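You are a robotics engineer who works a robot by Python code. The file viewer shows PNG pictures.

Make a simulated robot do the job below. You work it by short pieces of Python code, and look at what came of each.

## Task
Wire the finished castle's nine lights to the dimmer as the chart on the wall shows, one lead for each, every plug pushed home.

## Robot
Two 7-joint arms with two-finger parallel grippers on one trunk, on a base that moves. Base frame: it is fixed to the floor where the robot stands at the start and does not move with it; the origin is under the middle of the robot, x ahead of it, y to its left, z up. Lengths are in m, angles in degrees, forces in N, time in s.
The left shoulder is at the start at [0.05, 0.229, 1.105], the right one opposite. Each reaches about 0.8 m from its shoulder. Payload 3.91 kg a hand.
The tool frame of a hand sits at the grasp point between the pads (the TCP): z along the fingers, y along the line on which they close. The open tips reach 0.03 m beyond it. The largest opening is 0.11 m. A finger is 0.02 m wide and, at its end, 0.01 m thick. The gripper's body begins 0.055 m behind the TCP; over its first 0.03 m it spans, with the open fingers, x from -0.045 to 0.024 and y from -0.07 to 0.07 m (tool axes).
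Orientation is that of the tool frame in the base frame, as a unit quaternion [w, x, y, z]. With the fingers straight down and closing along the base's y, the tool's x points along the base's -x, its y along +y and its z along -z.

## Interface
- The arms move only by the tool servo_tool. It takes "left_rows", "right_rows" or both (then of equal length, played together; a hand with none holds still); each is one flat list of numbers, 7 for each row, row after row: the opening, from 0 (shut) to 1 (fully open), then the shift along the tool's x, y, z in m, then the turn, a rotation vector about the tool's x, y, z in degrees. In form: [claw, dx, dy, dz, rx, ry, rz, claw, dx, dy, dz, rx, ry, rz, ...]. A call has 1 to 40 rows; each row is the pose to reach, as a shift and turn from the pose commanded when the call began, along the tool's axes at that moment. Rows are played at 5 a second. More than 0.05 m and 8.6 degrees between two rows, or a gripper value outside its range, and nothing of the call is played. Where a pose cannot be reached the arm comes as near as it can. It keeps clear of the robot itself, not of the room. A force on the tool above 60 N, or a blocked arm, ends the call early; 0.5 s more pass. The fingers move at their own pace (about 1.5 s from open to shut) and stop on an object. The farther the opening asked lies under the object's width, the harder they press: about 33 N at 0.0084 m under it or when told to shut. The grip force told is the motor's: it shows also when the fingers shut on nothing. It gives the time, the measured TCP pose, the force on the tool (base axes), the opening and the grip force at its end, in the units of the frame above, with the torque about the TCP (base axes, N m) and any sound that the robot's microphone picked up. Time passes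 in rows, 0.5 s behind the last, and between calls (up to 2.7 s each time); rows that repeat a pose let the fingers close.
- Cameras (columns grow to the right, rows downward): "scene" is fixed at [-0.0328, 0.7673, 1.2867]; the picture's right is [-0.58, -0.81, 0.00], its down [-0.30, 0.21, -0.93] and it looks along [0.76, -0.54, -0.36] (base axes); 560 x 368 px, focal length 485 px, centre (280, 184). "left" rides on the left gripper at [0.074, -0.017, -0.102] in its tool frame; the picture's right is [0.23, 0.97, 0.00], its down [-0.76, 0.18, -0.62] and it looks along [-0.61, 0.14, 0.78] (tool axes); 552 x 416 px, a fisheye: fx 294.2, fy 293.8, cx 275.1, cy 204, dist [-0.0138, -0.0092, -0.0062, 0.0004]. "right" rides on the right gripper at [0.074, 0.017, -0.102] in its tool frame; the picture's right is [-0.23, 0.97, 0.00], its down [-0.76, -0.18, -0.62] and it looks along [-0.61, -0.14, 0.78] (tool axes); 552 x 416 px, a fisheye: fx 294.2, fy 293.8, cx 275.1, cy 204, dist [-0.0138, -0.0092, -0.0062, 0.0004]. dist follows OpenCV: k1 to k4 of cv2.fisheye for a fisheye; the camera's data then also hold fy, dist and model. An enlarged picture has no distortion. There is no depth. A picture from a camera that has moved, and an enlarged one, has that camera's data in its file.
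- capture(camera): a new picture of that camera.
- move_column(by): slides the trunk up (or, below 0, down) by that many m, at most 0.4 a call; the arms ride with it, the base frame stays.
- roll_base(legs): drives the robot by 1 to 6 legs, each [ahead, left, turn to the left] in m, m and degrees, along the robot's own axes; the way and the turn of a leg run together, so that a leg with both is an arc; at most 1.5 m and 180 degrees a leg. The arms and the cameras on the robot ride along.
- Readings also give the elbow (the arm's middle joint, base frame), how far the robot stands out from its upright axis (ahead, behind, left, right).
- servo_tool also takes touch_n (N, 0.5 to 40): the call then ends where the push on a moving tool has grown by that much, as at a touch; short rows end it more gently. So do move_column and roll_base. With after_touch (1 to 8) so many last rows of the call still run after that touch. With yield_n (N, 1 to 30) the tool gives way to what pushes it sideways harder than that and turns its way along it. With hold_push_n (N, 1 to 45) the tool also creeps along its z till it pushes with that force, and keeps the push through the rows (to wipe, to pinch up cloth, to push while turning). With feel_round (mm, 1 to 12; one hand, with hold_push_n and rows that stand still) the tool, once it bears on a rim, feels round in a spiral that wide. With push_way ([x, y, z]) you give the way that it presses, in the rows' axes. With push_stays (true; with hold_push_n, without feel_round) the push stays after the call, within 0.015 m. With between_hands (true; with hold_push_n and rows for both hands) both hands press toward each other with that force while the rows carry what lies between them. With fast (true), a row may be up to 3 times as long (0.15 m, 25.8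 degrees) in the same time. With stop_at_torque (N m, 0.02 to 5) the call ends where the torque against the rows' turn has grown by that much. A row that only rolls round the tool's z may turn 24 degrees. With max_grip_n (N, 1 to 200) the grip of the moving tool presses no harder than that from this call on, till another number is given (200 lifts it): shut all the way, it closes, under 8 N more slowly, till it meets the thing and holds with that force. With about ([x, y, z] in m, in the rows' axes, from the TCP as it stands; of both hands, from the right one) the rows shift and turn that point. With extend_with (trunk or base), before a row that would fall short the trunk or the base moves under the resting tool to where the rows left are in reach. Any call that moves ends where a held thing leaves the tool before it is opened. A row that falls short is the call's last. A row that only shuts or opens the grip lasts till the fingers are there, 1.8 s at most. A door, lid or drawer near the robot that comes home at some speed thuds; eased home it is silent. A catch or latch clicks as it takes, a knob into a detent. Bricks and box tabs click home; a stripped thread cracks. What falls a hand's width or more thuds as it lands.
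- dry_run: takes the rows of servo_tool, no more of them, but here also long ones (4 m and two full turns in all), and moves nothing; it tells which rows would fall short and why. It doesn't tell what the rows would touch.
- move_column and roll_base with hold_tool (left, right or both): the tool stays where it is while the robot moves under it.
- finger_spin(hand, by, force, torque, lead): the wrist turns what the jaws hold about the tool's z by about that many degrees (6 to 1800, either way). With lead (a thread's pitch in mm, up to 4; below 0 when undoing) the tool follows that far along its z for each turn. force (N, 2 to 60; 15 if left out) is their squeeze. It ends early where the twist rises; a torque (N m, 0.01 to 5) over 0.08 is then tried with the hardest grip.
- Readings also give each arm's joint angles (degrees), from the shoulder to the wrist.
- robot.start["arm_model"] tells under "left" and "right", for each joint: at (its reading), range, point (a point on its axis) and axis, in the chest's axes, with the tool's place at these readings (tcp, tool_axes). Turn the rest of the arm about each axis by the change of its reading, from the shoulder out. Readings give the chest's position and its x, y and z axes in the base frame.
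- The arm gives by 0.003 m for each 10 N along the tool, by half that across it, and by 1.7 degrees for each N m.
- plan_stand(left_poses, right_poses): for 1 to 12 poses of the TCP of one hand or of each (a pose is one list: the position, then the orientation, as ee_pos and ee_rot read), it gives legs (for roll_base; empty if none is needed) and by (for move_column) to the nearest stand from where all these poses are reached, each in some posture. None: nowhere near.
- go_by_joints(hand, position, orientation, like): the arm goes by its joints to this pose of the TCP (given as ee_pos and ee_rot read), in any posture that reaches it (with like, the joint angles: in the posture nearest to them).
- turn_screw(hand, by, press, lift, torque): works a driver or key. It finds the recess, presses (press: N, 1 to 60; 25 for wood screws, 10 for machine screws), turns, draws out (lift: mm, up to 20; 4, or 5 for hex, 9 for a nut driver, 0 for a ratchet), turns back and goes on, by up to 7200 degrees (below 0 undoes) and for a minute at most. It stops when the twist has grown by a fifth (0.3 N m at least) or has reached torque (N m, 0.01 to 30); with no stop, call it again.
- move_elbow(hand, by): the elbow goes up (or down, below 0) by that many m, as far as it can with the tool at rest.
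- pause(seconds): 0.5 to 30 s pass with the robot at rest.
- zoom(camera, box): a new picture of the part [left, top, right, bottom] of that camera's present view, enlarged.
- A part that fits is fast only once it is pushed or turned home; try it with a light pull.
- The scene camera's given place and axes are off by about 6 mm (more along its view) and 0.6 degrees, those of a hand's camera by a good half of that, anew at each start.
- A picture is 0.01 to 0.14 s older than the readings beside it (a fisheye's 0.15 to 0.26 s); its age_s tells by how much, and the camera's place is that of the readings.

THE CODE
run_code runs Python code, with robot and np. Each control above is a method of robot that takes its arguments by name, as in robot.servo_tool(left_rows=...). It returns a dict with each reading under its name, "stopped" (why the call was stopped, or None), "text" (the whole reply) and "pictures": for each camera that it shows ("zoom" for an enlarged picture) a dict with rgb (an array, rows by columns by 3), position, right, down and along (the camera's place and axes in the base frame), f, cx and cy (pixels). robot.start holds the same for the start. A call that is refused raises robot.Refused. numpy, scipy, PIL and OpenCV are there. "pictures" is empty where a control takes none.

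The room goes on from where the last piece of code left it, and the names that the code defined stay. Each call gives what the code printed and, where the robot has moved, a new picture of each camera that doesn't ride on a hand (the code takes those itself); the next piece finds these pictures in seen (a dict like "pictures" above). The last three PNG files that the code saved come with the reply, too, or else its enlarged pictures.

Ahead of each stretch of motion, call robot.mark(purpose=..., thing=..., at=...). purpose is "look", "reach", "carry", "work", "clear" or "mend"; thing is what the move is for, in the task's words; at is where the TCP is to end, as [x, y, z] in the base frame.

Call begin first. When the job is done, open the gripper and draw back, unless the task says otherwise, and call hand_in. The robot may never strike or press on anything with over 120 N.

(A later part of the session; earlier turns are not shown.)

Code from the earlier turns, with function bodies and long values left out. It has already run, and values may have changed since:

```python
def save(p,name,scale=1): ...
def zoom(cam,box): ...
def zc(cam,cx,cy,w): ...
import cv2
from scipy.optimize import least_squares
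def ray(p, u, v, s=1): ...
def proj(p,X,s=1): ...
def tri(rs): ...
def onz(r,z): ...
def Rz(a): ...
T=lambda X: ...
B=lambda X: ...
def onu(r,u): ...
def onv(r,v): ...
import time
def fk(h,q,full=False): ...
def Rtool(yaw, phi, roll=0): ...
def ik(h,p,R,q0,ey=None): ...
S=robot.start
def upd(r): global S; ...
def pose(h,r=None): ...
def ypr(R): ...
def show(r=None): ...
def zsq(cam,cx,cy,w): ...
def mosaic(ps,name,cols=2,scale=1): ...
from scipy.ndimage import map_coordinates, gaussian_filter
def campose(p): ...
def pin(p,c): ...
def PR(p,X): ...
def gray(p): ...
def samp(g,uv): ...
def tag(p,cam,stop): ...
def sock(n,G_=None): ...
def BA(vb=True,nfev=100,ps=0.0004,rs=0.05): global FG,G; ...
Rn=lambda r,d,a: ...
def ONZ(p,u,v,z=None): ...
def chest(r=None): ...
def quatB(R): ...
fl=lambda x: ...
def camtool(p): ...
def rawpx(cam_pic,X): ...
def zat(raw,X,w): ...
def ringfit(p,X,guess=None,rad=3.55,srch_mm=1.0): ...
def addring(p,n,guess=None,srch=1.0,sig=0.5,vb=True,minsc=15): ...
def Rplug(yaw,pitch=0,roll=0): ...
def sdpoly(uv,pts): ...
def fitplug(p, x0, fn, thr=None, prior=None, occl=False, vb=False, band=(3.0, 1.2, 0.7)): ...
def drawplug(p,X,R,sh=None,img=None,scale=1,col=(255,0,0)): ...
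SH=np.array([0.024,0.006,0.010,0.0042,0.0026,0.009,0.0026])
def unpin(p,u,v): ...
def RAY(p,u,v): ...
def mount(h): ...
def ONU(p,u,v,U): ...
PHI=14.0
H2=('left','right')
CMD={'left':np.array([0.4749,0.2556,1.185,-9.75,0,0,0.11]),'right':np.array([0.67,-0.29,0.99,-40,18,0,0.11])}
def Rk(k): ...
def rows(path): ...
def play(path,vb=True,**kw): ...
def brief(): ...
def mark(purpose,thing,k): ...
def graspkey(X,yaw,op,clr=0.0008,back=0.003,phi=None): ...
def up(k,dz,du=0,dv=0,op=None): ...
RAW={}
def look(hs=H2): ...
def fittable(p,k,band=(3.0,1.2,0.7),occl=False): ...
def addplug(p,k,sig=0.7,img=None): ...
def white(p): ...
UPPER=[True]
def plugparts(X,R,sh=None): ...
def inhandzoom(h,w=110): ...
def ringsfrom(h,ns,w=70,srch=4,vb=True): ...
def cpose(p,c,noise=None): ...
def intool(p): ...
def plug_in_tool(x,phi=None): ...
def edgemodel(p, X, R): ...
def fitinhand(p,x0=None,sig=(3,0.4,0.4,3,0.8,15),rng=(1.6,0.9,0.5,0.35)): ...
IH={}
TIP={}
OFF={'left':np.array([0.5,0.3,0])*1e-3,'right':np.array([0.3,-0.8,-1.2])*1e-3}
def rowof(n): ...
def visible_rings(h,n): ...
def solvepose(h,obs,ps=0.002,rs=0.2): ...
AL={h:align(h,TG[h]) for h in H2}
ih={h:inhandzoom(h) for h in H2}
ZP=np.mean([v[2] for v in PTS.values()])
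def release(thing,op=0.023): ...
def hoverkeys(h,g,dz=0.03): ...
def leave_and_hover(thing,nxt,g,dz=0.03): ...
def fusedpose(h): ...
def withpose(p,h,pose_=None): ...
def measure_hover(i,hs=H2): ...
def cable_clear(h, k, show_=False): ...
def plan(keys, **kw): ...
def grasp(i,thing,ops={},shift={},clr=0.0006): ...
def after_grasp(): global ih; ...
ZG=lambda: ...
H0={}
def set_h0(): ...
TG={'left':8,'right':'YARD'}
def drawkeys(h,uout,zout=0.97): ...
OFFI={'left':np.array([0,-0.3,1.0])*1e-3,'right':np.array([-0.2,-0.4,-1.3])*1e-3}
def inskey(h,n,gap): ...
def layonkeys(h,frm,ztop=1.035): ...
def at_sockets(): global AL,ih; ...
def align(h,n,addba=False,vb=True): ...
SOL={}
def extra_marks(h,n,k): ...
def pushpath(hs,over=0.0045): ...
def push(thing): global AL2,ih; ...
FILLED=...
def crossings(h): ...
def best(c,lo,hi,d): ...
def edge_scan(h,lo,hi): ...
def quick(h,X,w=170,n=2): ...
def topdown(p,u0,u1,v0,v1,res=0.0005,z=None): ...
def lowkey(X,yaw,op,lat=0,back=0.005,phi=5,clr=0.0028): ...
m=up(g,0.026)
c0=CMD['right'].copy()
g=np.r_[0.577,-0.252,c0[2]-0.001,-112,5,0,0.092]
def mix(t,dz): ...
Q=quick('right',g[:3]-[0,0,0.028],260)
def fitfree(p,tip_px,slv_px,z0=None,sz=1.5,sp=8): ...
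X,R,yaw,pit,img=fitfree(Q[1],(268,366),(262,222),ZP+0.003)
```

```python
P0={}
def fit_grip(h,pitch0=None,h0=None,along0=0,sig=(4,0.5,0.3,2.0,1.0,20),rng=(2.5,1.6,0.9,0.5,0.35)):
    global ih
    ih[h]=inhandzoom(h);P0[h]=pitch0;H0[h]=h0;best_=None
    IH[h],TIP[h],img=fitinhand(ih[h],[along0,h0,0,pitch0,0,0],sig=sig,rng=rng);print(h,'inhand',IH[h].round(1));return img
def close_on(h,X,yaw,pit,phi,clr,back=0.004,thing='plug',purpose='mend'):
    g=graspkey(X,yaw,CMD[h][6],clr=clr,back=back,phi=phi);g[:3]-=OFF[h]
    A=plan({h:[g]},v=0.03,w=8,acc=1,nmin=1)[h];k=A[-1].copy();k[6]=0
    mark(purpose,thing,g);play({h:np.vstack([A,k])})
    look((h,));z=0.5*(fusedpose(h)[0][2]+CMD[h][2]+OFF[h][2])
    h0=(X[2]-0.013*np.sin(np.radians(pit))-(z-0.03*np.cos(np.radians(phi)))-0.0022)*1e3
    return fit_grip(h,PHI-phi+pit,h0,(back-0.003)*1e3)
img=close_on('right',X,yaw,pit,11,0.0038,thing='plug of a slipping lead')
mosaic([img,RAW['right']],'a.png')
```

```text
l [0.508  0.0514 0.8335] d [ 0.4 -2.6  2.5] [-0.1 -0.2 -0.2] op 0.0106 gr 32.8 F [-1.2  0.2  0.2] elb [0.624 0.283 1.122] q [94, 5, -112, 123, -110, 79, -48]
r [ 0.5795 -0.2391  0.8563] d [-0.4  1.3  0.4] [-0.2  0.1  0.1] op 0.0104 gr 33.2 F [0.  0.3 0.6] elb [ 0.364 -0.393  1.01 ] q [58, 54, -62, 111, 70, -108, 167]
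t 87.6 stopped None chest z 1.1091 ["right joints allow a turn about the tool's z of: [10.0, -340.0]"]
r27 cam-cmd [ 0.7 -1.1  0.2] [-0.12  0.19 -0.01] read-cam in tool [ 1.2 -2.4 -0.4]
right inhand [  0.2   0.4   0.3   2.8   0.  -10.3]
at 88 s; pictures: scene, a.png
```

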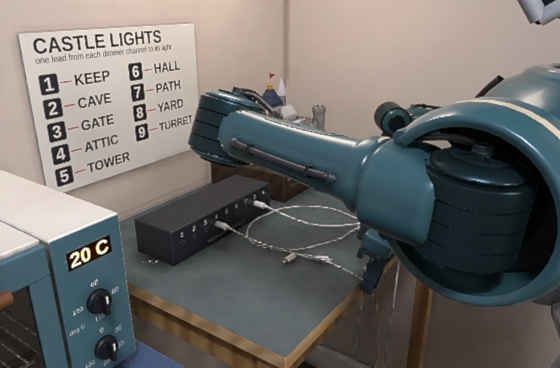

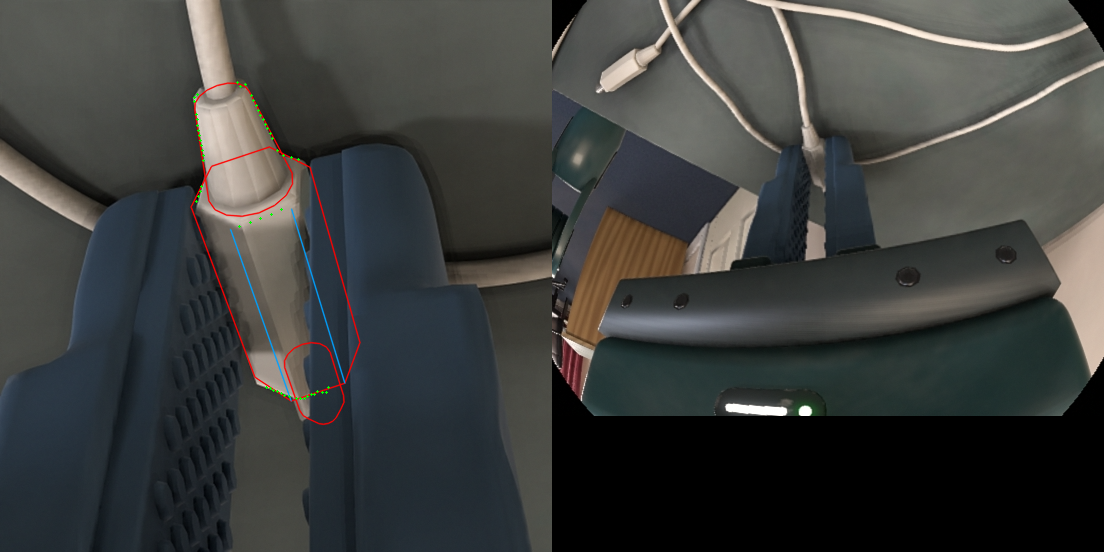

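```python
def fitinhand(p,x0=None,sig=(3,0.4,0.4,3,0.8,15),rng=(1.6,0.9,0.5,0.35),multi=(0,-22,22)):
    q=intool(p);xp=np.zeros(6) if x0 is None else np.array(x0,float)
    g=gaussian_filter(white(p),1.0);pm=p['f']/0.15*1e-3;out=[]
    for dr in multi:
        x0=xp.copy();x0[5]=(x0[5]+dr+30)%60-30;x=x0.copy()
        for r_ in rng:
            X,R=plug_in_tool(x);E=edgemodel(q,X,R);A=np.array([e[0] for e in E]);uv=PR(q,A)
            tg=PR(q,A+1e-4*np.array([e[1]/np.linalg.norm(e[1]) for e in E]))-uv;tg/=np.linalg.norm(tg,axis=1)[:,None];nr=np.stack([tg[:,1],-tg[:,0]],1)
            ss=np.arange(-r_*pm,r_*pm,0.25);pr=np.stack([samp(g,uv+nr*s) for s in ss],1);gr=np.abs(np.gradient(pr,axis=1))*4
            j=(gr*np.exp(-0.5*(ss/(r_*pm))**2)).argmax(1);tg_=uv+nr*ss[j][:,None];w0=np.array([e[2] for e in E]);w=w0*np.clip(gr[np.arange(len(j)),j]/8,0,1)
            def res(x):
                X,R=plug_in_tool(x);d=((PR(q,np.array([e[0] for e in edgemodel(q,X,R)]))-tg_)*nr).sum(1)/(0.2*pm)
                d=np.sign(d)*np.sqrt(2*np.log1p(d**2/2+1e-12))*w
                return np.r_[d,(x-x0)/np.array(sig)]
            s=least_squares(res,x);x=s.x
        score=(w0*np.clip(gr[np.arange(len(j)),j]/20,0,1)).sum()-s.cost
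        out.append((score,x,tg_))
    score,x,tg_=max(out,key=lambda o:o[0])
    X,R=plug_in_tool(x);UPPER[0]=False;img=drawplug(q,X,R);UPPER[0]=True
    for t in tg_:cv2.circle(img,tuple(np.round(t).astype(int).tolist()),1,(0,255,0),-1)
    return x,X+R[:,0]*SH[5],img
h='right';IH[h],TIP[h],img0=fitinhand(ih[h],[0.5,H0[h],0,P0[h],0,-10],sig=(4,0.5,0.3,2,1,20));print(IH[h],H0[h])
def inskey(h,n,gap):
    phi=PHI-IH[h][3];R=Rtool(0,phi);return np.r_[sock(n)-[gap,0,0]-R@TIP[h]-OFFI[h],0,phi,0,0]
def at_sockets(hs=H2):
    look(hs)
    for h in hs: ih[h]=inhandzoom(h);AL[h]=align(h,TG[h])
    mosaic([RAW[h]['rgb'] for h in hs]+[AL[h][2] for h in hs],'a.png')
TG['right']='PATH';pre=inskey(h,'PATH',0.007);c0=CMD[h]
keys=[up(c0,0.035,du=0.005),np.r_[0.68,-0.36,0.925,-55,pre[4],0,0],np.r_[pre[:3]+[-0.025,0.002,0.015],-4,pre[4],0,0],pre];keys[0][3]+=6
mark('carry','lead for channel 7 and PATH',pre)
play(plan({h:keys},v=0.045,w=8));at_sockets(('right',));save({'rgb':img0},'b.png')
```

```text
[-0.4734  0.4516 -0.1746  2.1829 -1.5825 31.0696] 0.703289766074235
l [0.508  0.0514 0.8335] d [ 0.4 -2.6  2.5] [-0.1 -0.2 -0.2] op 0.0106 gr 33.0 F [-1.1 -0.   1.3] elb [0.624 0.283 1.122] q [94, 5, -112, 123, -110, 79, -48]
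r [ 0.791  -0.4229  0.8865] d [ 0.4 -0.7 -0.6] [ 0.   0.1 -0. ] op 0.0103 gr 32.8 F [-0.  -0.3 -0.9] elb [ 0.466 -0.335  1.071] q [80, 36, -69, 34, 76, -80, -14]
t 92.0 stopped None chest z 1.1092 ["right joints allow a turn about the tool's z of: [180.0, -160.0]"]
r28 cam-cmd [-0.3 -1.9 -0.6] [-0.05  0.05 -0.21] read-cam in tool [-0.8  1.2  0.1]
right PATH marks 3 maxres 1.5 tip-socket mm [-5.97 -0.94  0.67] axis yaw/pitch [-0.2  1.6] inhand [-0.1  0.6  0.2  3.7 -0.3 -9.9] OFF [ 0.4 -2.1 -1.3] vs readings [ 0.4 -0.8 -0.4]
at 93 s; pictures: scene, a.png, b.png
```

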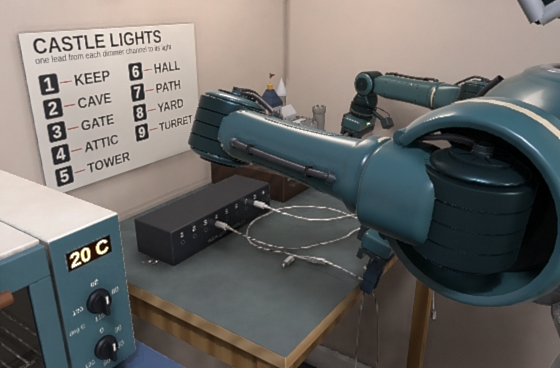

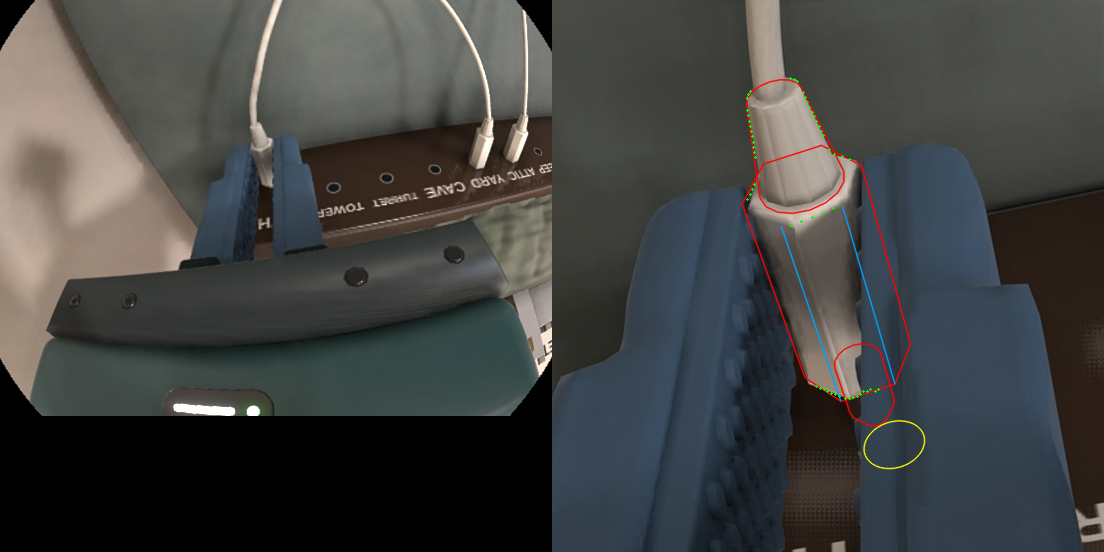

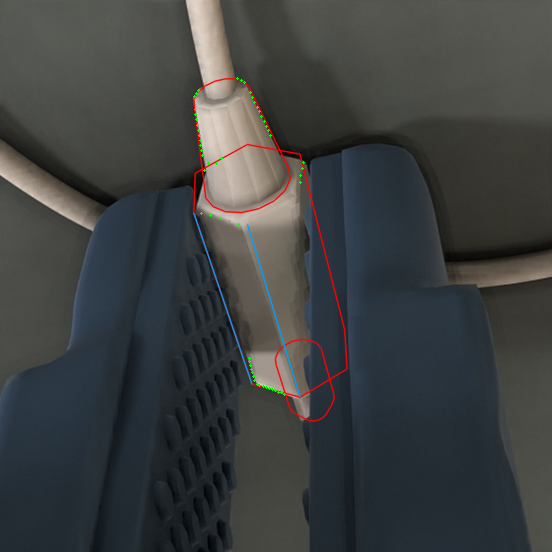

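```python
def edgelist(o,x,gap=0.0056):
    X,R=plug_in_tool(x);oc=(o-X)@R;E=[]  # in plug axes
    hv=lambda k,a:np.array([a,SH[1]*np.cos(k*np.pi/3),SH[1]*np.sin(k*np.pi/3)])
    def seg(A,Bq,n,t0,t1,w):
        for t in np.linspace(t0,t1,n):E.append((A+(Bq-A)*t,Bq-A,w))
    vis=[(oc-(hv(k,-.012)+hv(k+1,-.012))/2)@((hv(k,0)+hv(k+1,0))/2)>0 for k in range(6)]
    for k in range(6):
        if vis[k]: seg(hv(k,0),hv(k+1,0),9,.1,.9,1.2);seg(hv(k,-SH[0]),hv(k+1,-SH[0]),4,.2,.8,.3)
        else: seg(hv(k,-SH[0]),hv(k+1,-SH[0]),5,.15,.85,.6)
        if vis[k] and vis[k-1]: seg(hv(k,-SH[0]),hv(k,0),8,.1,.95,.5)
    nb=len(E);c1=np.array([-SH[0],0,0]);c2=c1-[SH[2],0,0];ex=np.array([1.,0,0]);n=np.cross(ex,c2-oc);n/=np.linalg.norm(n)
    for s in(1,-1):seg(c1+s*n*SH[3]*.98,c2+s*n*SH[4]*.98,10,.45,.95,1)
    m=np.cross(n,ex);m*=np.sign(m@(c2-oc))
    for s in(1,-1):
        for t in np.radians([45,55,65]):E.append((c2+SH[4]*(s*n*np.sin(t)+m*np.cos(t)),s*n*np.cos(t)-m*np.sin(t),1))
    out=[]
    for i,(A,t,w) in enumerate(E):
        W=X+R@A;ts=np.linspace(0,0.4,60)[:,None];ray_=W+(o-W)*ts
        if ((np.abs(ray_[:,0])<0.0102)&(ray_[:,2]<0.0302)&(np.abs(ray_[:,1])>gap-0.0006)).any(): continue
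        if i<nb:
            rp=(ray_-X)@R;s_=(-SH[0]-rp[:,0])/SH[2]
            if ((s_>0.001)&(s_<1)&(np.hypot(rp[:,1],rp[:,2])<SH[3]+(SH[4]-SH[3])*s_+0.0005)).any(): continue
        out.append((A,t/np.linalg.norm(t),w))
    return np.array([e[0] for e in out]),np.array([e[1] for e in out]),np.array([e[2] for e in out])
def fitinhand(p,x0=None,sig=(3,0.4,0.4,3,0.8,15),rng=(1.6,0.9,0.5,0.35),multi=(0,-12,12,-24,24)):
    q=intool(p);xp=np.zeros(6) if x0 is None else np.array(x0,float)
    g=gaussian_filter(white(p),1.0);pm=p['f']/0.15*1e-3;out=[]
    for dr in multi:
        x0=xp.copy();x0[5]=(x0[5]+dr+30)%60-30;x=x0.copy()
        for r_ in rng:
            Ap,Tp,w0=edgelist(q['pose'][0],x);X,R=plug_in_tool(x);A=X+Ap@R.T;uv=PR(q,A)
            tg=PR(q,A+1e-4*Tp@R.T)-uv;tg/=np.linalg.norm(tg,axis=1)[:,None];nr=np.stack([tg[:,1],-tg[:,0]],1)
            ss=np.arange(-r_*pm,r_*pm,0.25);pr=np.stack([samp(g,uv+nr*s) for s in ss],1);gr=np.abs(np.gradient(pr,axis=1))*4
            j=(gr*np.exp(-0.5*(ss/(r_*pm))**2)).argmax(1);tg_=uv+nr*ss[j][:,None];gj=gr[np.arange(len(j)),j];w=w0*np.clip(gj/8,0,1)
            def dist(x):
                X,R=plug_in_tool(x);return ((PR(q,X+Ap@R.T)-tg_)*nr).sum(1)/(0.2*pm)
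            def res(x):
                d=dist(x);return np.r_[np.sign(d)*np.sqrt(2*np.log1p(d**2/2+1e-12))*w,(x-x0)/np.array(sig)]
            s=least_squares(res,x);x=s.x
        score=(w0*np.clip(gj/12,0,1)*np.exp(-dist(x)**2)).sum()/w0.sum()-0.005*(((x-x0)/np.array(sig))**2)[:5].sum()
        out.append((score,x,tg_))
    score,x,tg_=max(out,key=lambda o:o[0]);FITQ[0]=score
    X,R=plug_in_tool(x);UPPER[0]=False;img=drawplug(q,X,R);UPPER[0]=True
    for t in tg_:cv2.circle(img,tuple(np.round(t).astype(int).tolist()),1,(0,255,0),-1)
    return x,X+R[:,0]*SH[5],img
FITQ=[0]
h='right';IH[h],TIP[h],img=fitinhand(ih[h],[0,H0[h],0,P0[h],0,-10],sig=(4,0.5,0.3,2,0.8,20));print(IH[h],FITQ)
p,R=SOL[h];d=p+R@TIP[h]-sock('PATH');ax=R@plug_in_tool(IH[h])[1][:,0];print(d*1e3,np.degrees(ax[1:]));AL[h]=(d,ax,img)
save({'rgb':img},'a.png',2)
```

```text
[  0.0746   0.2616   0.1872   4.1055  -0.1994 -18.4668] [np.float64(0.7912904505641396)]
[-5.8102 -0.9303  0.5027] [-0.0908  1.9605]
at 93 s; pictures: a.png
```

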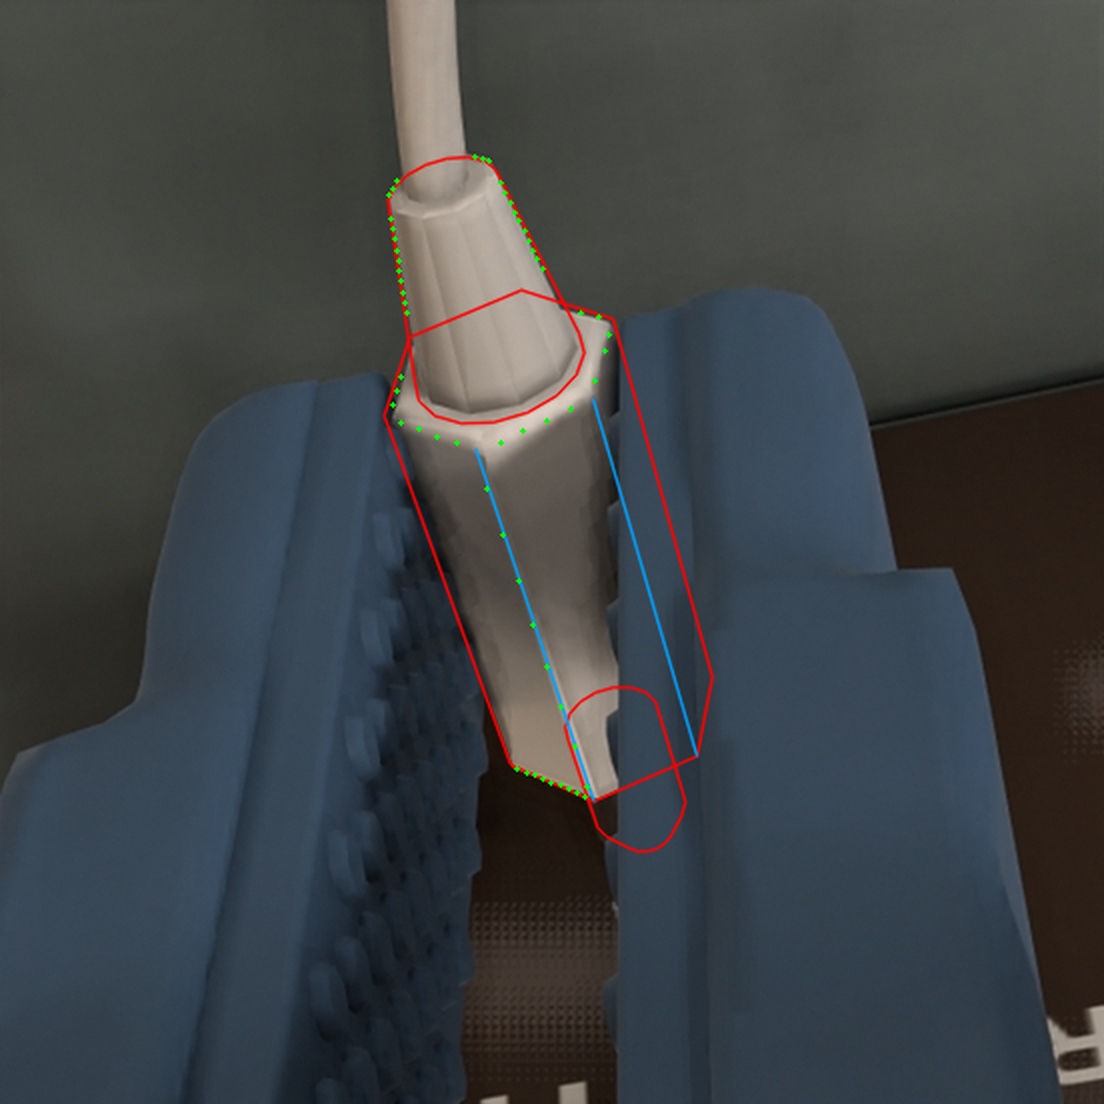

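```python
def pushpath(hs,over=0.0045):
    path={}
    for h in hs:
        d,ax=AL[h][:2];k=CMD[h].copy();R0=Rk(k)
        if abs(ax[2])>0.012:k[4]-=np.degrees(ax[2])*0.8
        if abs(ax[1])>0.015:k[3]-=np.degrees(ax[1])*0.8
        k[:3]+=(R0-Rk(k))@TIP[h];k[1]-=d[1];k[2]-=d[2];tot=-d[0]+SH[5]+over
        us=[max(0.001,-d[0]-0.004),-d[0]-0.0005,-d[0]+0.003,-d[0]+0.007,-d[0]+0.0105,tot,tot]
        path[h]=np.array([up(k,0,du=u) for u in us])
    return path
def push(thing,hs=H2):
    pp=pushpath(hs);mark('work',thing,pp[hs[-1]][-1])
    r=play(pp,touch_n=25)
    heard=' '.join(l for l in r['text'].split('\n') if 'heard' in l)
    dd={h:(pose(h)[0][0]-CMD[h][0]-OFF[h][0]) for h in hs};print('lag mm',{h:round(v*1e3,1) for h,v in dd.items()})
    ok=r['stopped'] is None and heard.count('snap')>=len(hs) and all(v>-0.0062 for v in dd.values())
    print('home' if ok else 'NOT CONFIRMED')
    if ok: FILLED.update(TG[h] for h in hs)
    return ok
def letgo(thing,hs=H2,op=0.023):
    path={h:np.array([up(CMD[h],0,du=-0.003),up(CMD[h],0,du=-0.003,op=op)]) for h in hs}
    mark('clear',thing,path[hs[-1]][-1]);play(path,vb=False)
def scenezoom(cx=305,cy=235,w=170): return tag(zc('scene',cx,cy,w),'scene',None)
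if push('plug into PATH',('right',)):
    letgo('plug in PATH',('right',))
    t=np.r_[0.66,-0.11,0.945,85,10,0,0.07];mark('mend','plug of the next loose lead',t)
    play(plan({'right':[up(CMD['right'],0.028,du=-0.008),t]},v=0.045,w=8))
    look(('right',));withpose(RAW['right'],'right');zs_=scenezoom()
    save(RAW['right'],'a.png',2);save(zs_,'b.png',2);save({'rgb':topdown(RAW['right'],0.48,0.84,-0.25,0.25)},'c.png')
```

```text
l [0.5076 0.0515 0.8337] d [-0.  -2.5  2.7] [-0.1 -0.1 -0.2] op 0.0106 gr 32.8 F [-0.  -0.1  0. ] elb [0.624 0.283 1.122] q [94, 5, -112, 123, -110, 79, -48]
r [ 0.8012 -0.4222  0.8882] d [-9.3 -0.9  0.9] [-0.4 -0.5  0.1] op 0.0101 gr 32.9 F [-7.9 -1.   2. ] elb [ 0.503 -0.29   1.089] q [84, 25, -70, 13, 75, -80, -23]
t 94.2 stopped None chest z 1.1087 ['right hand out of reach, approached as far as the arm can: row 6 (row 6: the arm is stretched; short by 0.006 m and 0.0 degrees)', "right joints allow a turn about the tool's z of: [200.0, -150.0]"]
lag mm {'right': np.float64(-9.8)}
NOT CONFIRMED
at 94 s; pictures: scene
```

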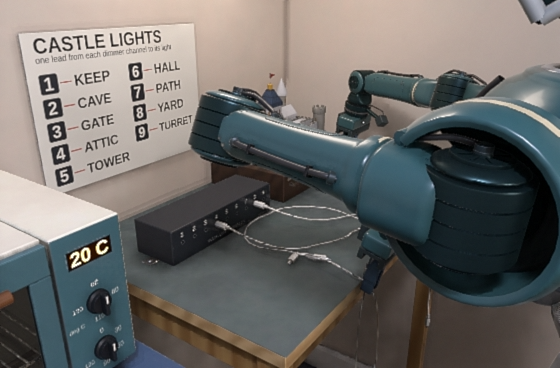

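```python
def resync(h,off=None):
    p,R=pose(h);CMD[h][:3]=p-(0 if off is None else off);e=ypr(R);e[0]+=360*np.round((CMD[h][3]-e[0])/360);CMD[h][3:6]=e
mark('work','plug into PATH',CMD['right'])
r=upd(robot.roll_base(legs=[[0.025,0,0]],hold_tool='both'));brief()
resync('left');resync('right')
pp={'right':np.array([up(CMD['right'],0,du=u) for u in (0.003,0.006,0.006)])}
r=play(pp,touch_n=25)
at_sockets(('right',))
```

```text
l [0.5072 0.0517 0.8338] d [-0.5 -2.3  2.8] [-0.1 -0.2 -0.2] op 0.0106 gr 33.0 F [ 0.  -0.2  0.8] elb [0.646 0.267 1.119] q [94, 3, -112, 126, -110, 80, -43]
r [ 0.8014 -0.4222  0.8882] d [-9.1 -0.9  0.9] [-0.4 -0.3 -0.2] op 0.0101 gr 32.7 F [-5.9 -1.6  0.1] elb [ 0.477 -0.348  1.068] q [79, 39, -69, 40, 75, -83, -10]
t 95.5 stopped None chest z 1.1089 []
l [0.5068 0.0506 0.8334] d [-0.4 -1.  -0.4] [0. 0. 0.] op 0.0106 gr 33.1 F [-0.3  0.7  0.2] elb [0.644 0.268 1.121] q [94, 3, -112, 126, -110, 80, -43]
r [ 0.8047 -0.4225  0.8878] d [-2.7 -0.3 -0.4] [ 0.  -0.5  0.2] op 0.0101 gr 32.9 F [-7.6  0.7  0.5] elb [ 0.483 -0.341  1.071] q [80, 37, -69, 36, 75, -83, -12]
t 96.4 stopped None chest z 1.108 ["right joints allow a turn about the tool's z of: [180.0, -160.0]", 'heard: snap']
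r29 cam-cmd [-2.2 -0.7 -0.7] [ 0.02 -0.53  0.23] read-cam in tool [ 0.5  0.3 -0.4]
right PATH marks 3 maxres 0.4 tip-socket mm [7.02 0.3  0.98] axis yaw/pitch [-0.4  0. ] inhand [ -0.1   0.5   0.3   4.4  -0.1 -19.9] OFF [-2.4 -0.9 -1.3] vs readings [ 0.  -0.4 -0.4]
at 97 s; pictures: scene, a.png
```

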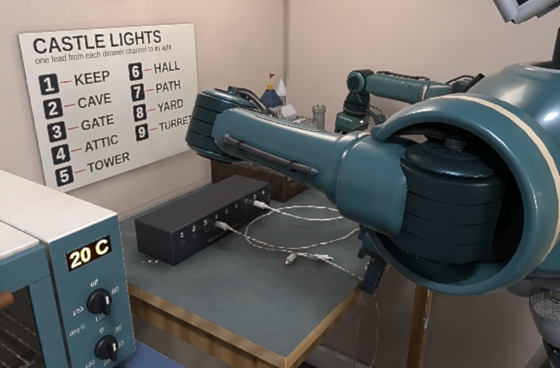

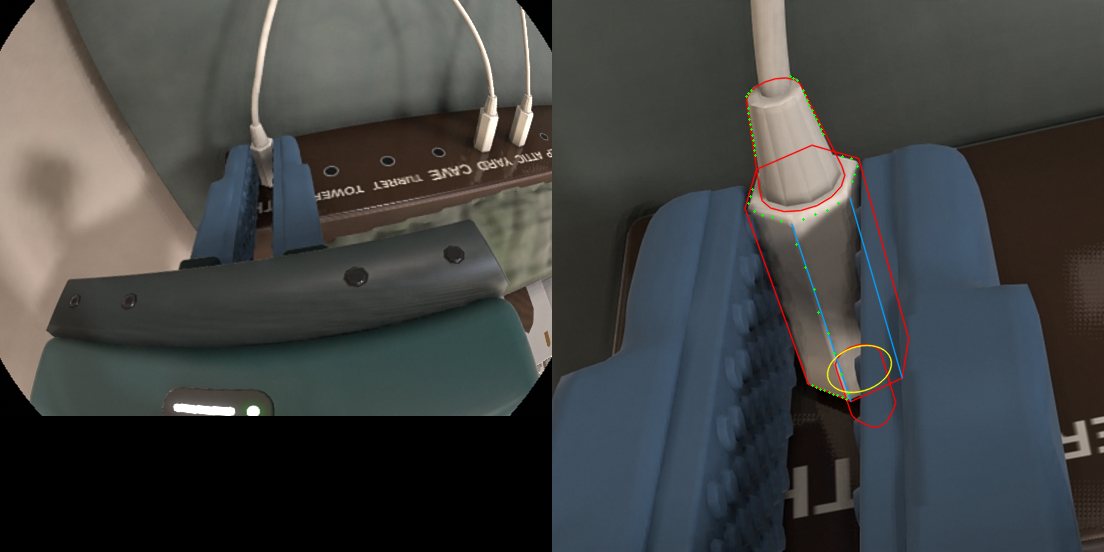

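```python
pp={'right':np.array([up(CMD['right'],0,du=u) for u in (0.003,0.003)])}
r=play(pp,touch_n=25)
at_sockets(('right',))
```

```text
l [0.5066 0.0508 0.8335] d [-0.5 -0.9 -0.3] [-0.   0.1 -0. ] op 0.0106 gr 32.9 F [-2.3 -0.3 -0.1] elb [0.644 0.268 1.121] q [94, 3, -112, 126, -110, 80, -43]
r [ 0.8073 -0.4221  0.8875] d [-3.1  0.1 -0.7] [-0.2 -0.8  0.3] op 0.0101 gr 33.2 F [-11.4   0.6   0.9] elb [ 0.488 -0.337  1.073] q [80, 36, -69, 34, 75, -83, -12]
t 100.2 stopped None chest z 1.1081 ["right joints allow a turn about the tool's z of: [180.0, -160.0]"]
r30 cam-cmd [-4.1 -1.4 -1.1] [-0.08 -0.87  0.18] read-cam in tool [-1.   1.5 -0.2]
right PATH marks 3 maxres 0.1 tip-socket mm [8.19 0.26 0.87] axis yaw/pitch [-0.7 -0.4] inhand [-0.2  0.5  0.3  4.2 -0.2 39.8] OFF [-4.1 -0.9 -1.3] vs readings [-0.5 -0.3  0. ]
at 101 s; pictures: scene, a.png
```

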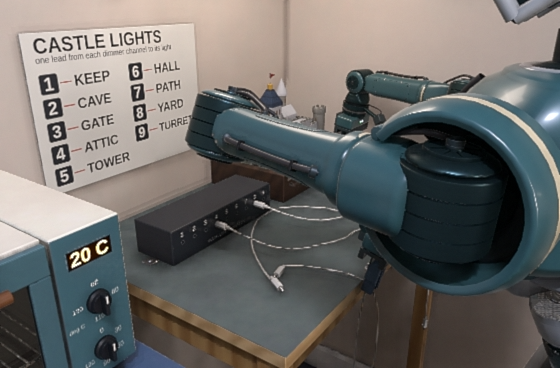

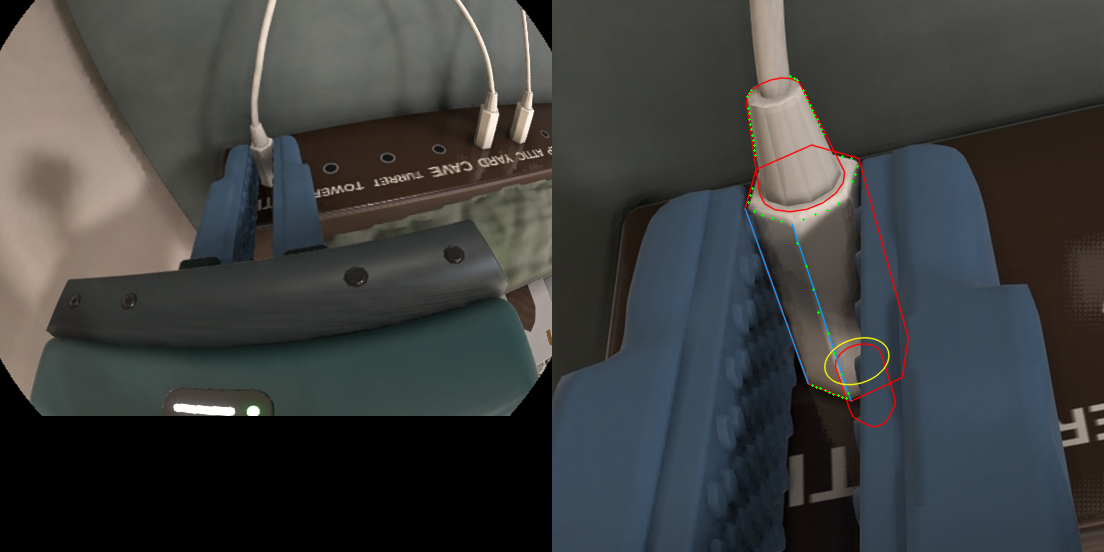

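```python
FILLED.add('PATH')
letgo('plug in PATH',('right',))
t=np.r_[0.66,-0.10,0.945,85,10,0,0.07];mark('mend','plug of the next loose lead',t)
play(plan({'right':[up(CMD['right'],0.028,du=-0.008),t]},v=0.045,w=8))
look(('right',));withpose(RAW['right'],'right');zs_=scenezoom(295,255,200)
save(RAW['right'],'a.png',2);save(zs_,'b.png',2);save({'rgb':topdown(RAW['right'],0.48,0.84,-0.25,0.3)},'c.png')
```

```text
l [0.5073 0.0505 0.8333] d [ 0.1 -1.1 -0.5] [0. 0. 0.] op 0.0106 gr 33.4 F [-0.4 -0.3  1.4] elb [0.643 0.266 1.121] q [93, 3, -112, 126, -111, 80, -43]
r [ 0.6585 -0.1009  0.9466] d [-1.5 -0.9  1.6] [0.2 0.2 0. ] op 0.0703 gr 0.1 F [ 0.6  0.4 -0.1] elb [ 0.466 -0.353  1.058] q [76, 41, -68, 107, 89, -96, -31]
t 104.8 stopped None chest z 1.1101 ["right joints allow a turn about the tool's z of: [200.0, -140.0]"]
r31 cam-cmd [-1.8 -2.1 -0.5] [ 0.23  0.24 -0.01] read-cam in tool [-1.5 -0.2 -1.9]
at 105 s; pictures: scene, a.png, b.png, c.png
```

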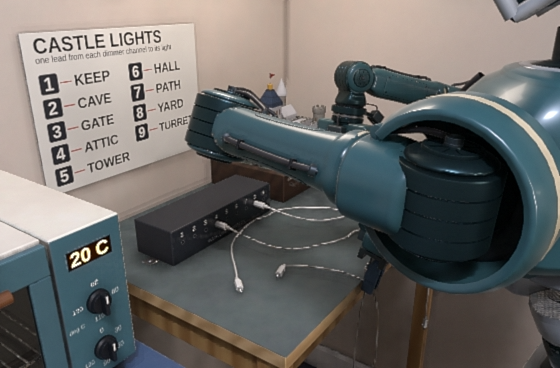

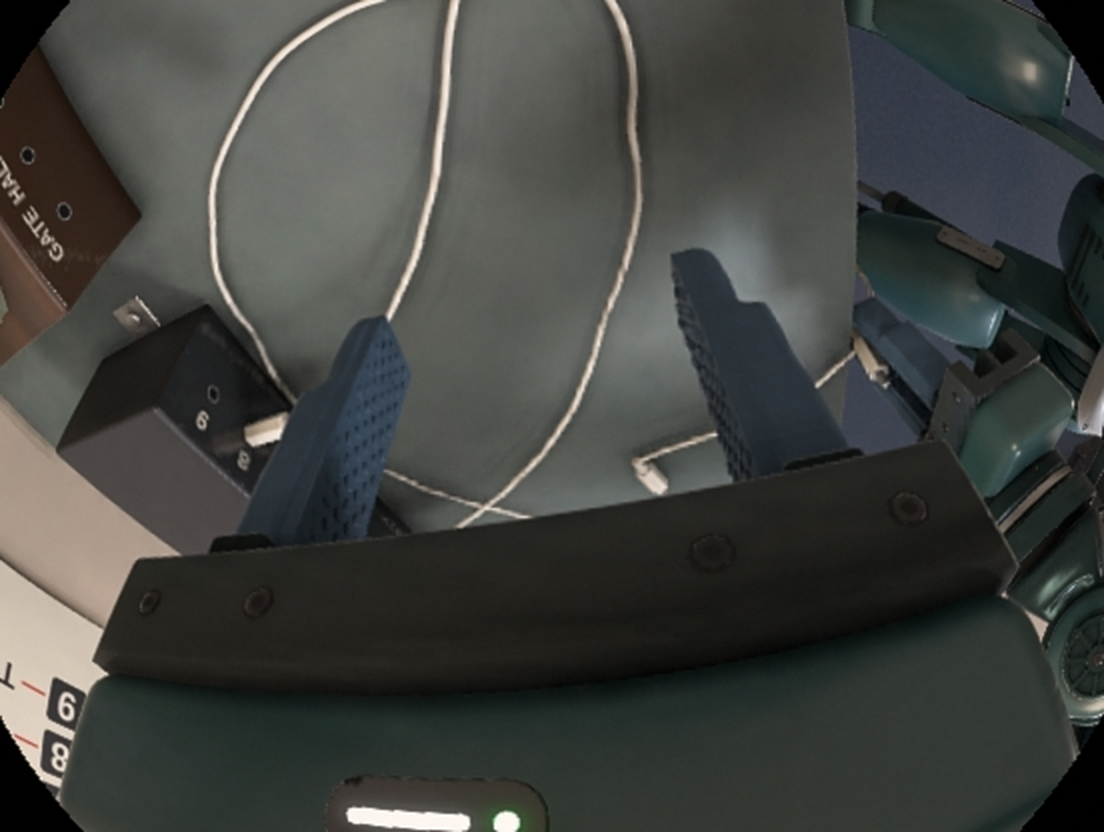

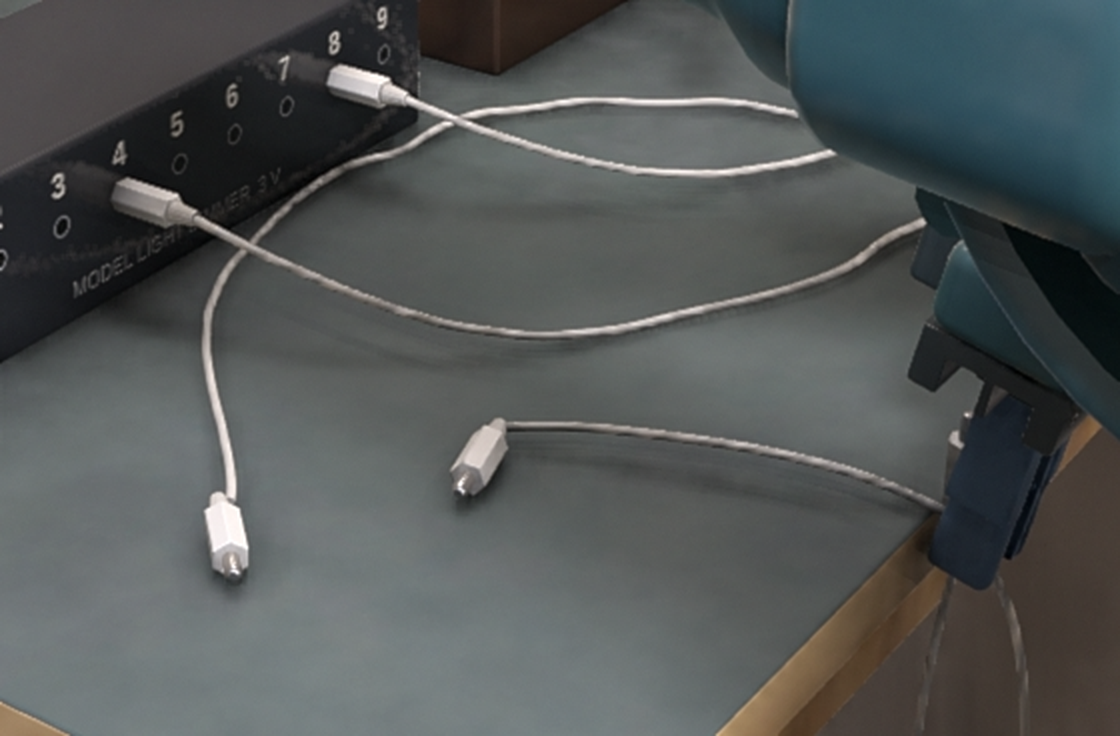

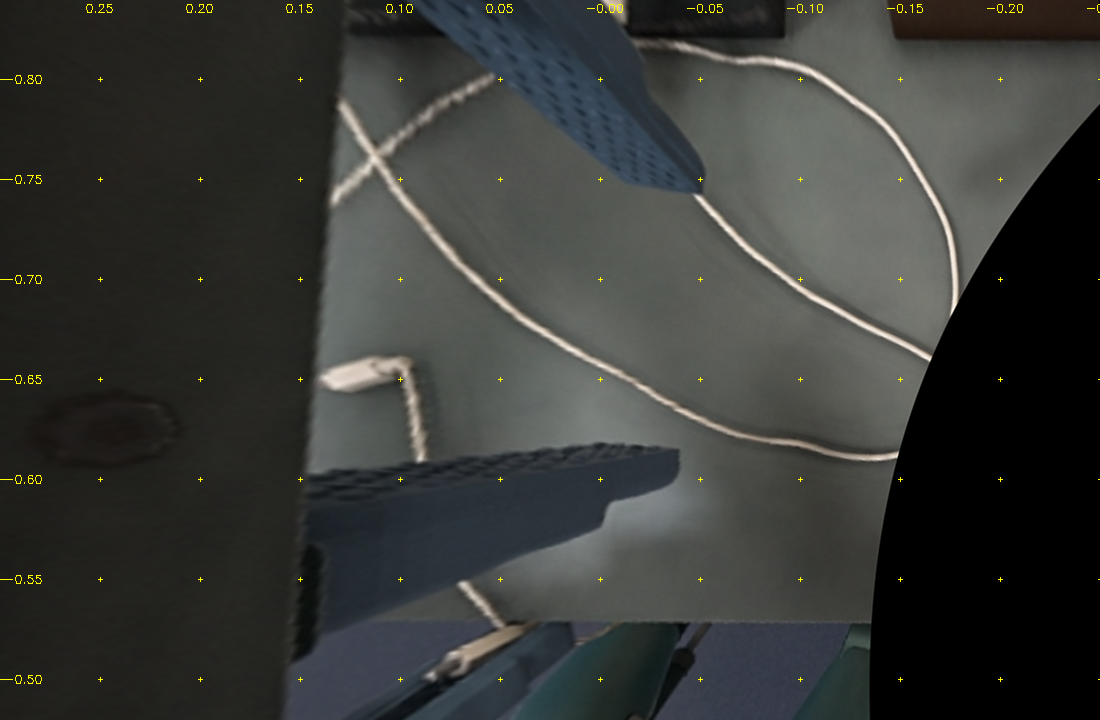

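```python
Sv,e=tri([RAY(zs_,500/2,422/2),RAY(RAW['right'],637/2,462/2)]);print('sleeve',Sv,e)
o,d=RAY(zs_,463/2,491/2);b=(o-Sv)@d;disc=b*b-((o-Sv)@(o-Sv)-0.043**2);print([o+d*(-b+s*np.sqrt(max(disc,0))) for s in (-1,1)],disc)
print('L0',ONZ(zs_,234/2,575/2),ONZ(zs_,220/2,494/2))
g=graspkey([0.640,0.118,0],106,0.05,back=0.004,phi=8)
path=plan({'right':[up(g,0.035)]},v=0.045,w=8,acc=2)
q,e,el=ik('right',chest()[1].T@(up(g,0.0)[:3]-chest()[0]),chest()[1].T@Rk(g),np.array(S['right_joint angles']));print(q,e,chest()[1]@el+chest()[0])
```

```text
sleeve [0.6589 0.0992 0.8263] [0.6, 0.6]
[array([0.6456, 0.14  , 0.8266]), array([0.6796, 0.0912, 0.7895])] 0.0012305329181919733
L0 [0.6759 0.2143 0.8254] [0.7074 0.1826 0.8254]
[ 71.2829   8.5433 -81.7283  93.8424  76.1137 -89.573  -32.5448] 2.414081519688124e-07 [ 0.5479 -0.2055  1.0135]
at 105 s; pictures: none, as the robot has not moved
```

```python
g=graspkey([0.6484,0.1315,0],108,0.05,back=0.004,phi=14)
mark('mend','plug of the caged lead',g)
path=plan({'right':[np.r_[0.665,0.04,0.915,102,13,0,0.05],up(g,0.024)]},v=0.045,w=8,acc=2)
print(robot.dry_run(**rows(path))['text'])
play(path)
Q=quick('right',[0.652,0.12,ZP],170)
mosaic(Q+[RAW['right']],'a.png')
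```

```text
every row is in reach
l [0.5073 0.0505 0.8333] d [ 0.1 -1.1 -0.5] [0. 0. 0.] op 0.0106 gr 32.7 F [-0.7  0.1  0.8] elb [0.643 0.266 1.121] q [94, 3, -112, 126, -110, 80, -43]
r [0.654  0.1131 0.8776] d [-0.8  1.6  1.1] [-0.2  0.  -0.2] op 0.05 gr 0.1 F [ 0.2 -0.2 -0.1] elb [ 0.55  -0.205  1.021] q [72, 8, -78, 91, 81, -88, -37]
t 106.9 stopped None chest z 1.1094 ["right joints allow a turn about the tool's z of: [220.0, -130.0]"]
r32 cam-cmd [-0.7  0.1  0.2] [-0.02 -0.06 -0.18] read-cam in tool [-1.6 -0.3 -0.5]
at 107 s; pictures: scene, a.png
```

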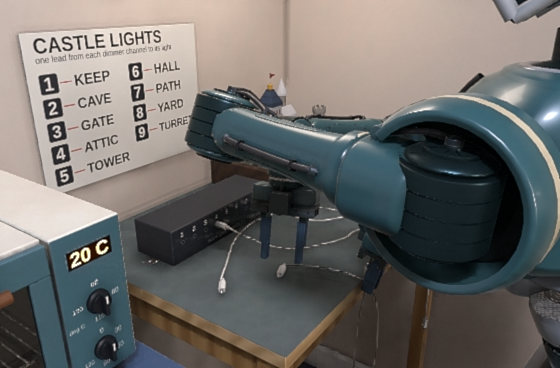

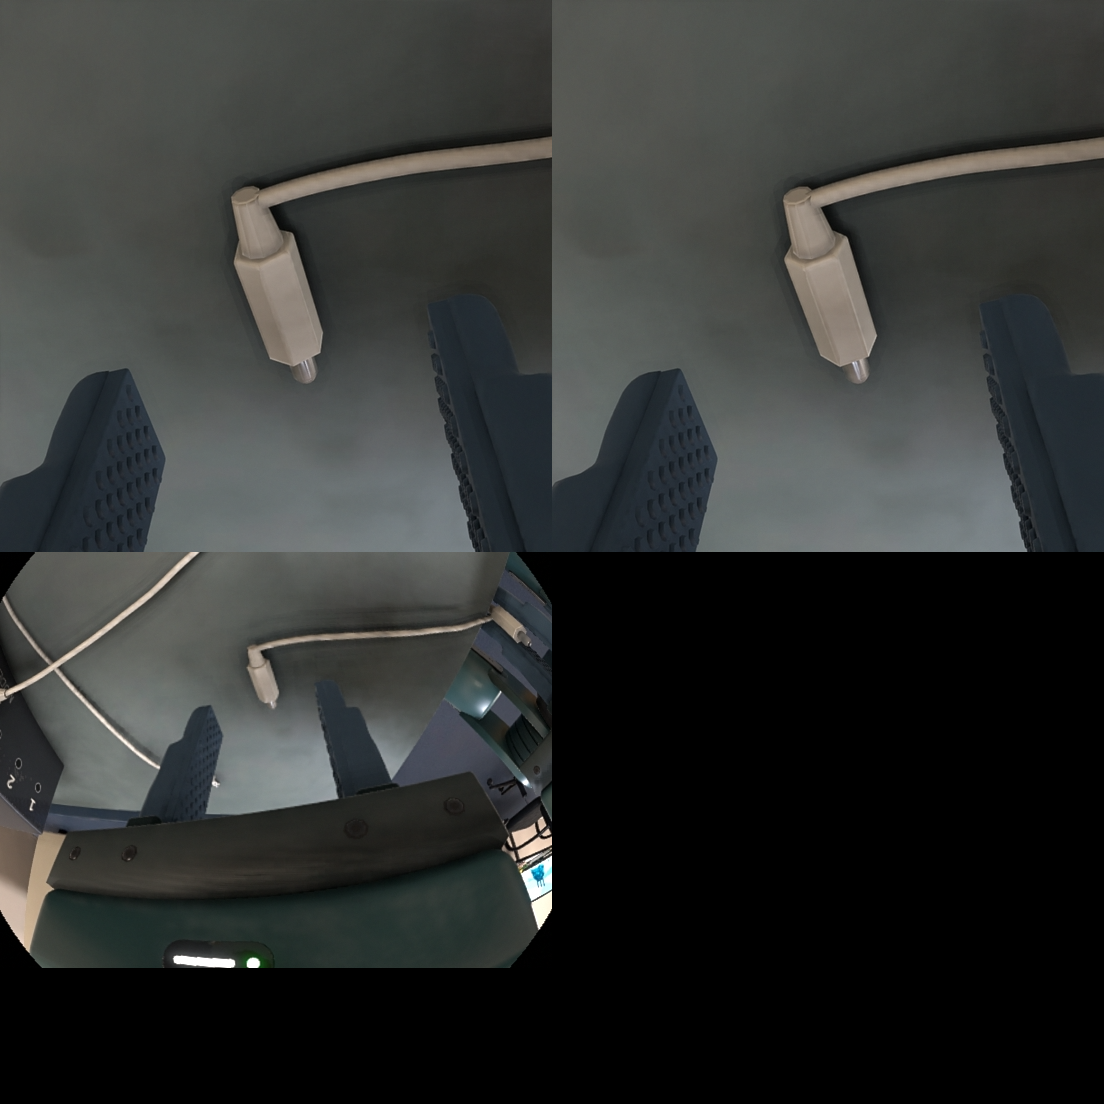

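```python
X,R,yaw,pit,img0=fitfree(Q[1],(307,383),(245,194),ZP,sz=0.4,sp=2)
def close_on(h,X,yaw,pit,phi,clr,back=0.004,thing='plug',purpose='mend',op=None):
    g=graspkey(X,yaw,op or CMD[h][6],clr=clr,back=back,phi=phi);g[:3]-=OFF[h];g[3]+=360*np.round((CMD[h][3]-g[3])/360)
    A=plan({h:[g]},v=0.02,w=8,acc=1,nmin=1)[h];k=A[-1].copy();k[6]=0
    mark(purpose,thing,g);play({h:np.vstack([A,k])})
    look((h,));z=0.5*(fusedpose(h)[0][2]+CMD[h][2]+OFF[h][2])
    h0=(X[2]-0.013*np.sin(np.radians(pit))-(z-0.03*np.cos(np.radians(phi)))-0.0022)*1e3
    img=fit_grip(h,PHI-phi+pit,h0,(back-0.003)*1e3);print('fit',FITQ);return img
img=close_on('right',X,yaw,0,14,0.0006,thing='plug of the caged lead',op=0.035)
mosaic([img0,img,RAW['right']],'a.png')
```

```text
shoulder [0.6485 0.1295 0.8255] yaw 109.0 pitch -0.4 roll -9 dz 0.2 err 0.25
l [0.5072 0.0506 0.8333] d [ 0.  -1.1 -0.5] [0. 0. 0.] op 0.0106 gr 32.8 F [-0.4  1.1  0.5] elb [0.643 0.266 1.121] q [94, 3, -112, 126, -110, 80, -43]
r [0.6542 0.1103 0.8509] d [-1.9  1.5 -1.2] [ 0.   0.2 -0.2] op 0.0105 gr 33.1 F [ 0.1  0.1 -0.1] elb [ 0.546 -0.209  1.006] q [70, 9, -80, 90, 79, -86, -40]
t 108.6 stopped None chest z 1.1094 ["right joints allow a turn about the tool's z of: [220.0, -130.0]"]
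r33 cam-cmd [-0.6  0.  -1.6] [-0.05  0.08 -0.23] read-cam in tool [-1.8  0.8  0.1]
right inhand [ 2.8  1.5 -0.7 -1.9  2.  37.7]
fit [np.float64(0.44057112174243346)]
at 109 s; pictures: scene, a.png
```

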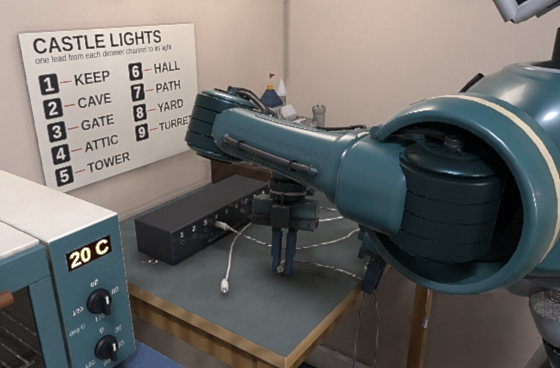

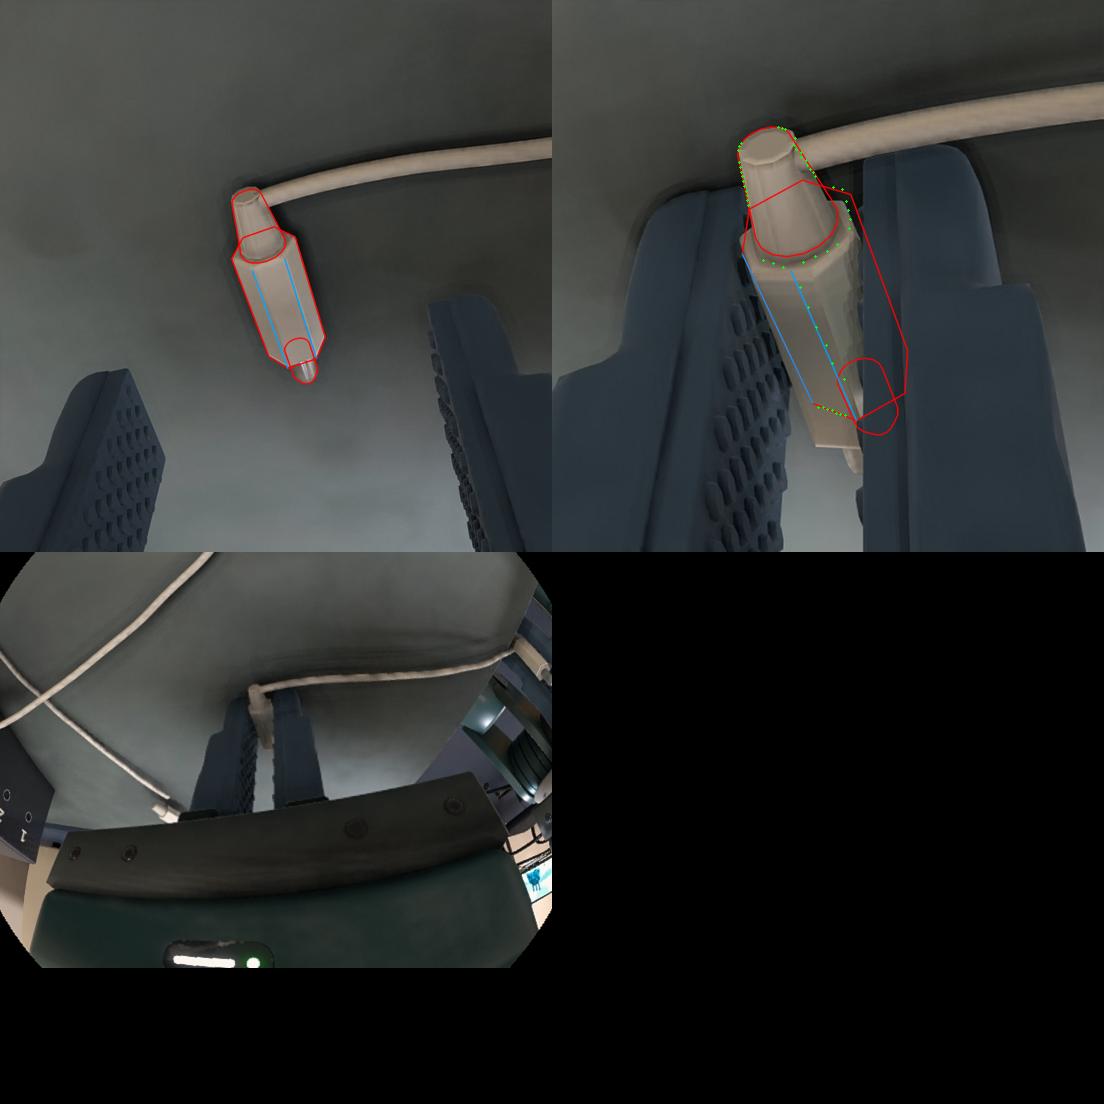

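```python
def widefit(h,starts=None,sig=(6,3,0.3,8,0.8,20)):
    out=[]
    for al,hh,pt in (starts or [(a,b,c) for a in (0,4,8) for b in (0,2.5) for c in (0,8)]):
        x,tip,img=fitinhand(ih[h],[al,hh,0,pt,0,0],sig=sig,rng=(2.5,1.5,0.8,0.45,0.35),multi=(0,20,-20));out.append((FITQ[0],x,tip,img))
    out.sort(key=lambda o:-o[0])
    for o in out[:4]: print(round(o[0],2),o[1].round(1),(o[2]*1e3).round(1))
    _,IH[h],TIP[h],img=out[0];H0[h]=IH[h][1];return img
t0=time.time();img=widefit('right');print(time.time()-t0);save({'rgb':img},'a.png',2)
```

```text
0.73 [ 0.1  7.3 -0.5  4.7 -0.1 16.5] [-23.8  -0.6  24.3]
0.73 [ 0.4  7.  -0.3  5.4  0.7 17.9] [-24.1  -0.1  24.4]
0.73 [ 0.3  7.2 -0.3  5.3  0.6 18.2] [-24.   -0.1  24.3]
0.73 [ 0.6  6.8 -0.4  5.7  0.8 18.8] [-24.3  -0.1  24.5]
8.480879545211792
at 109 s; pictures: a.png
```

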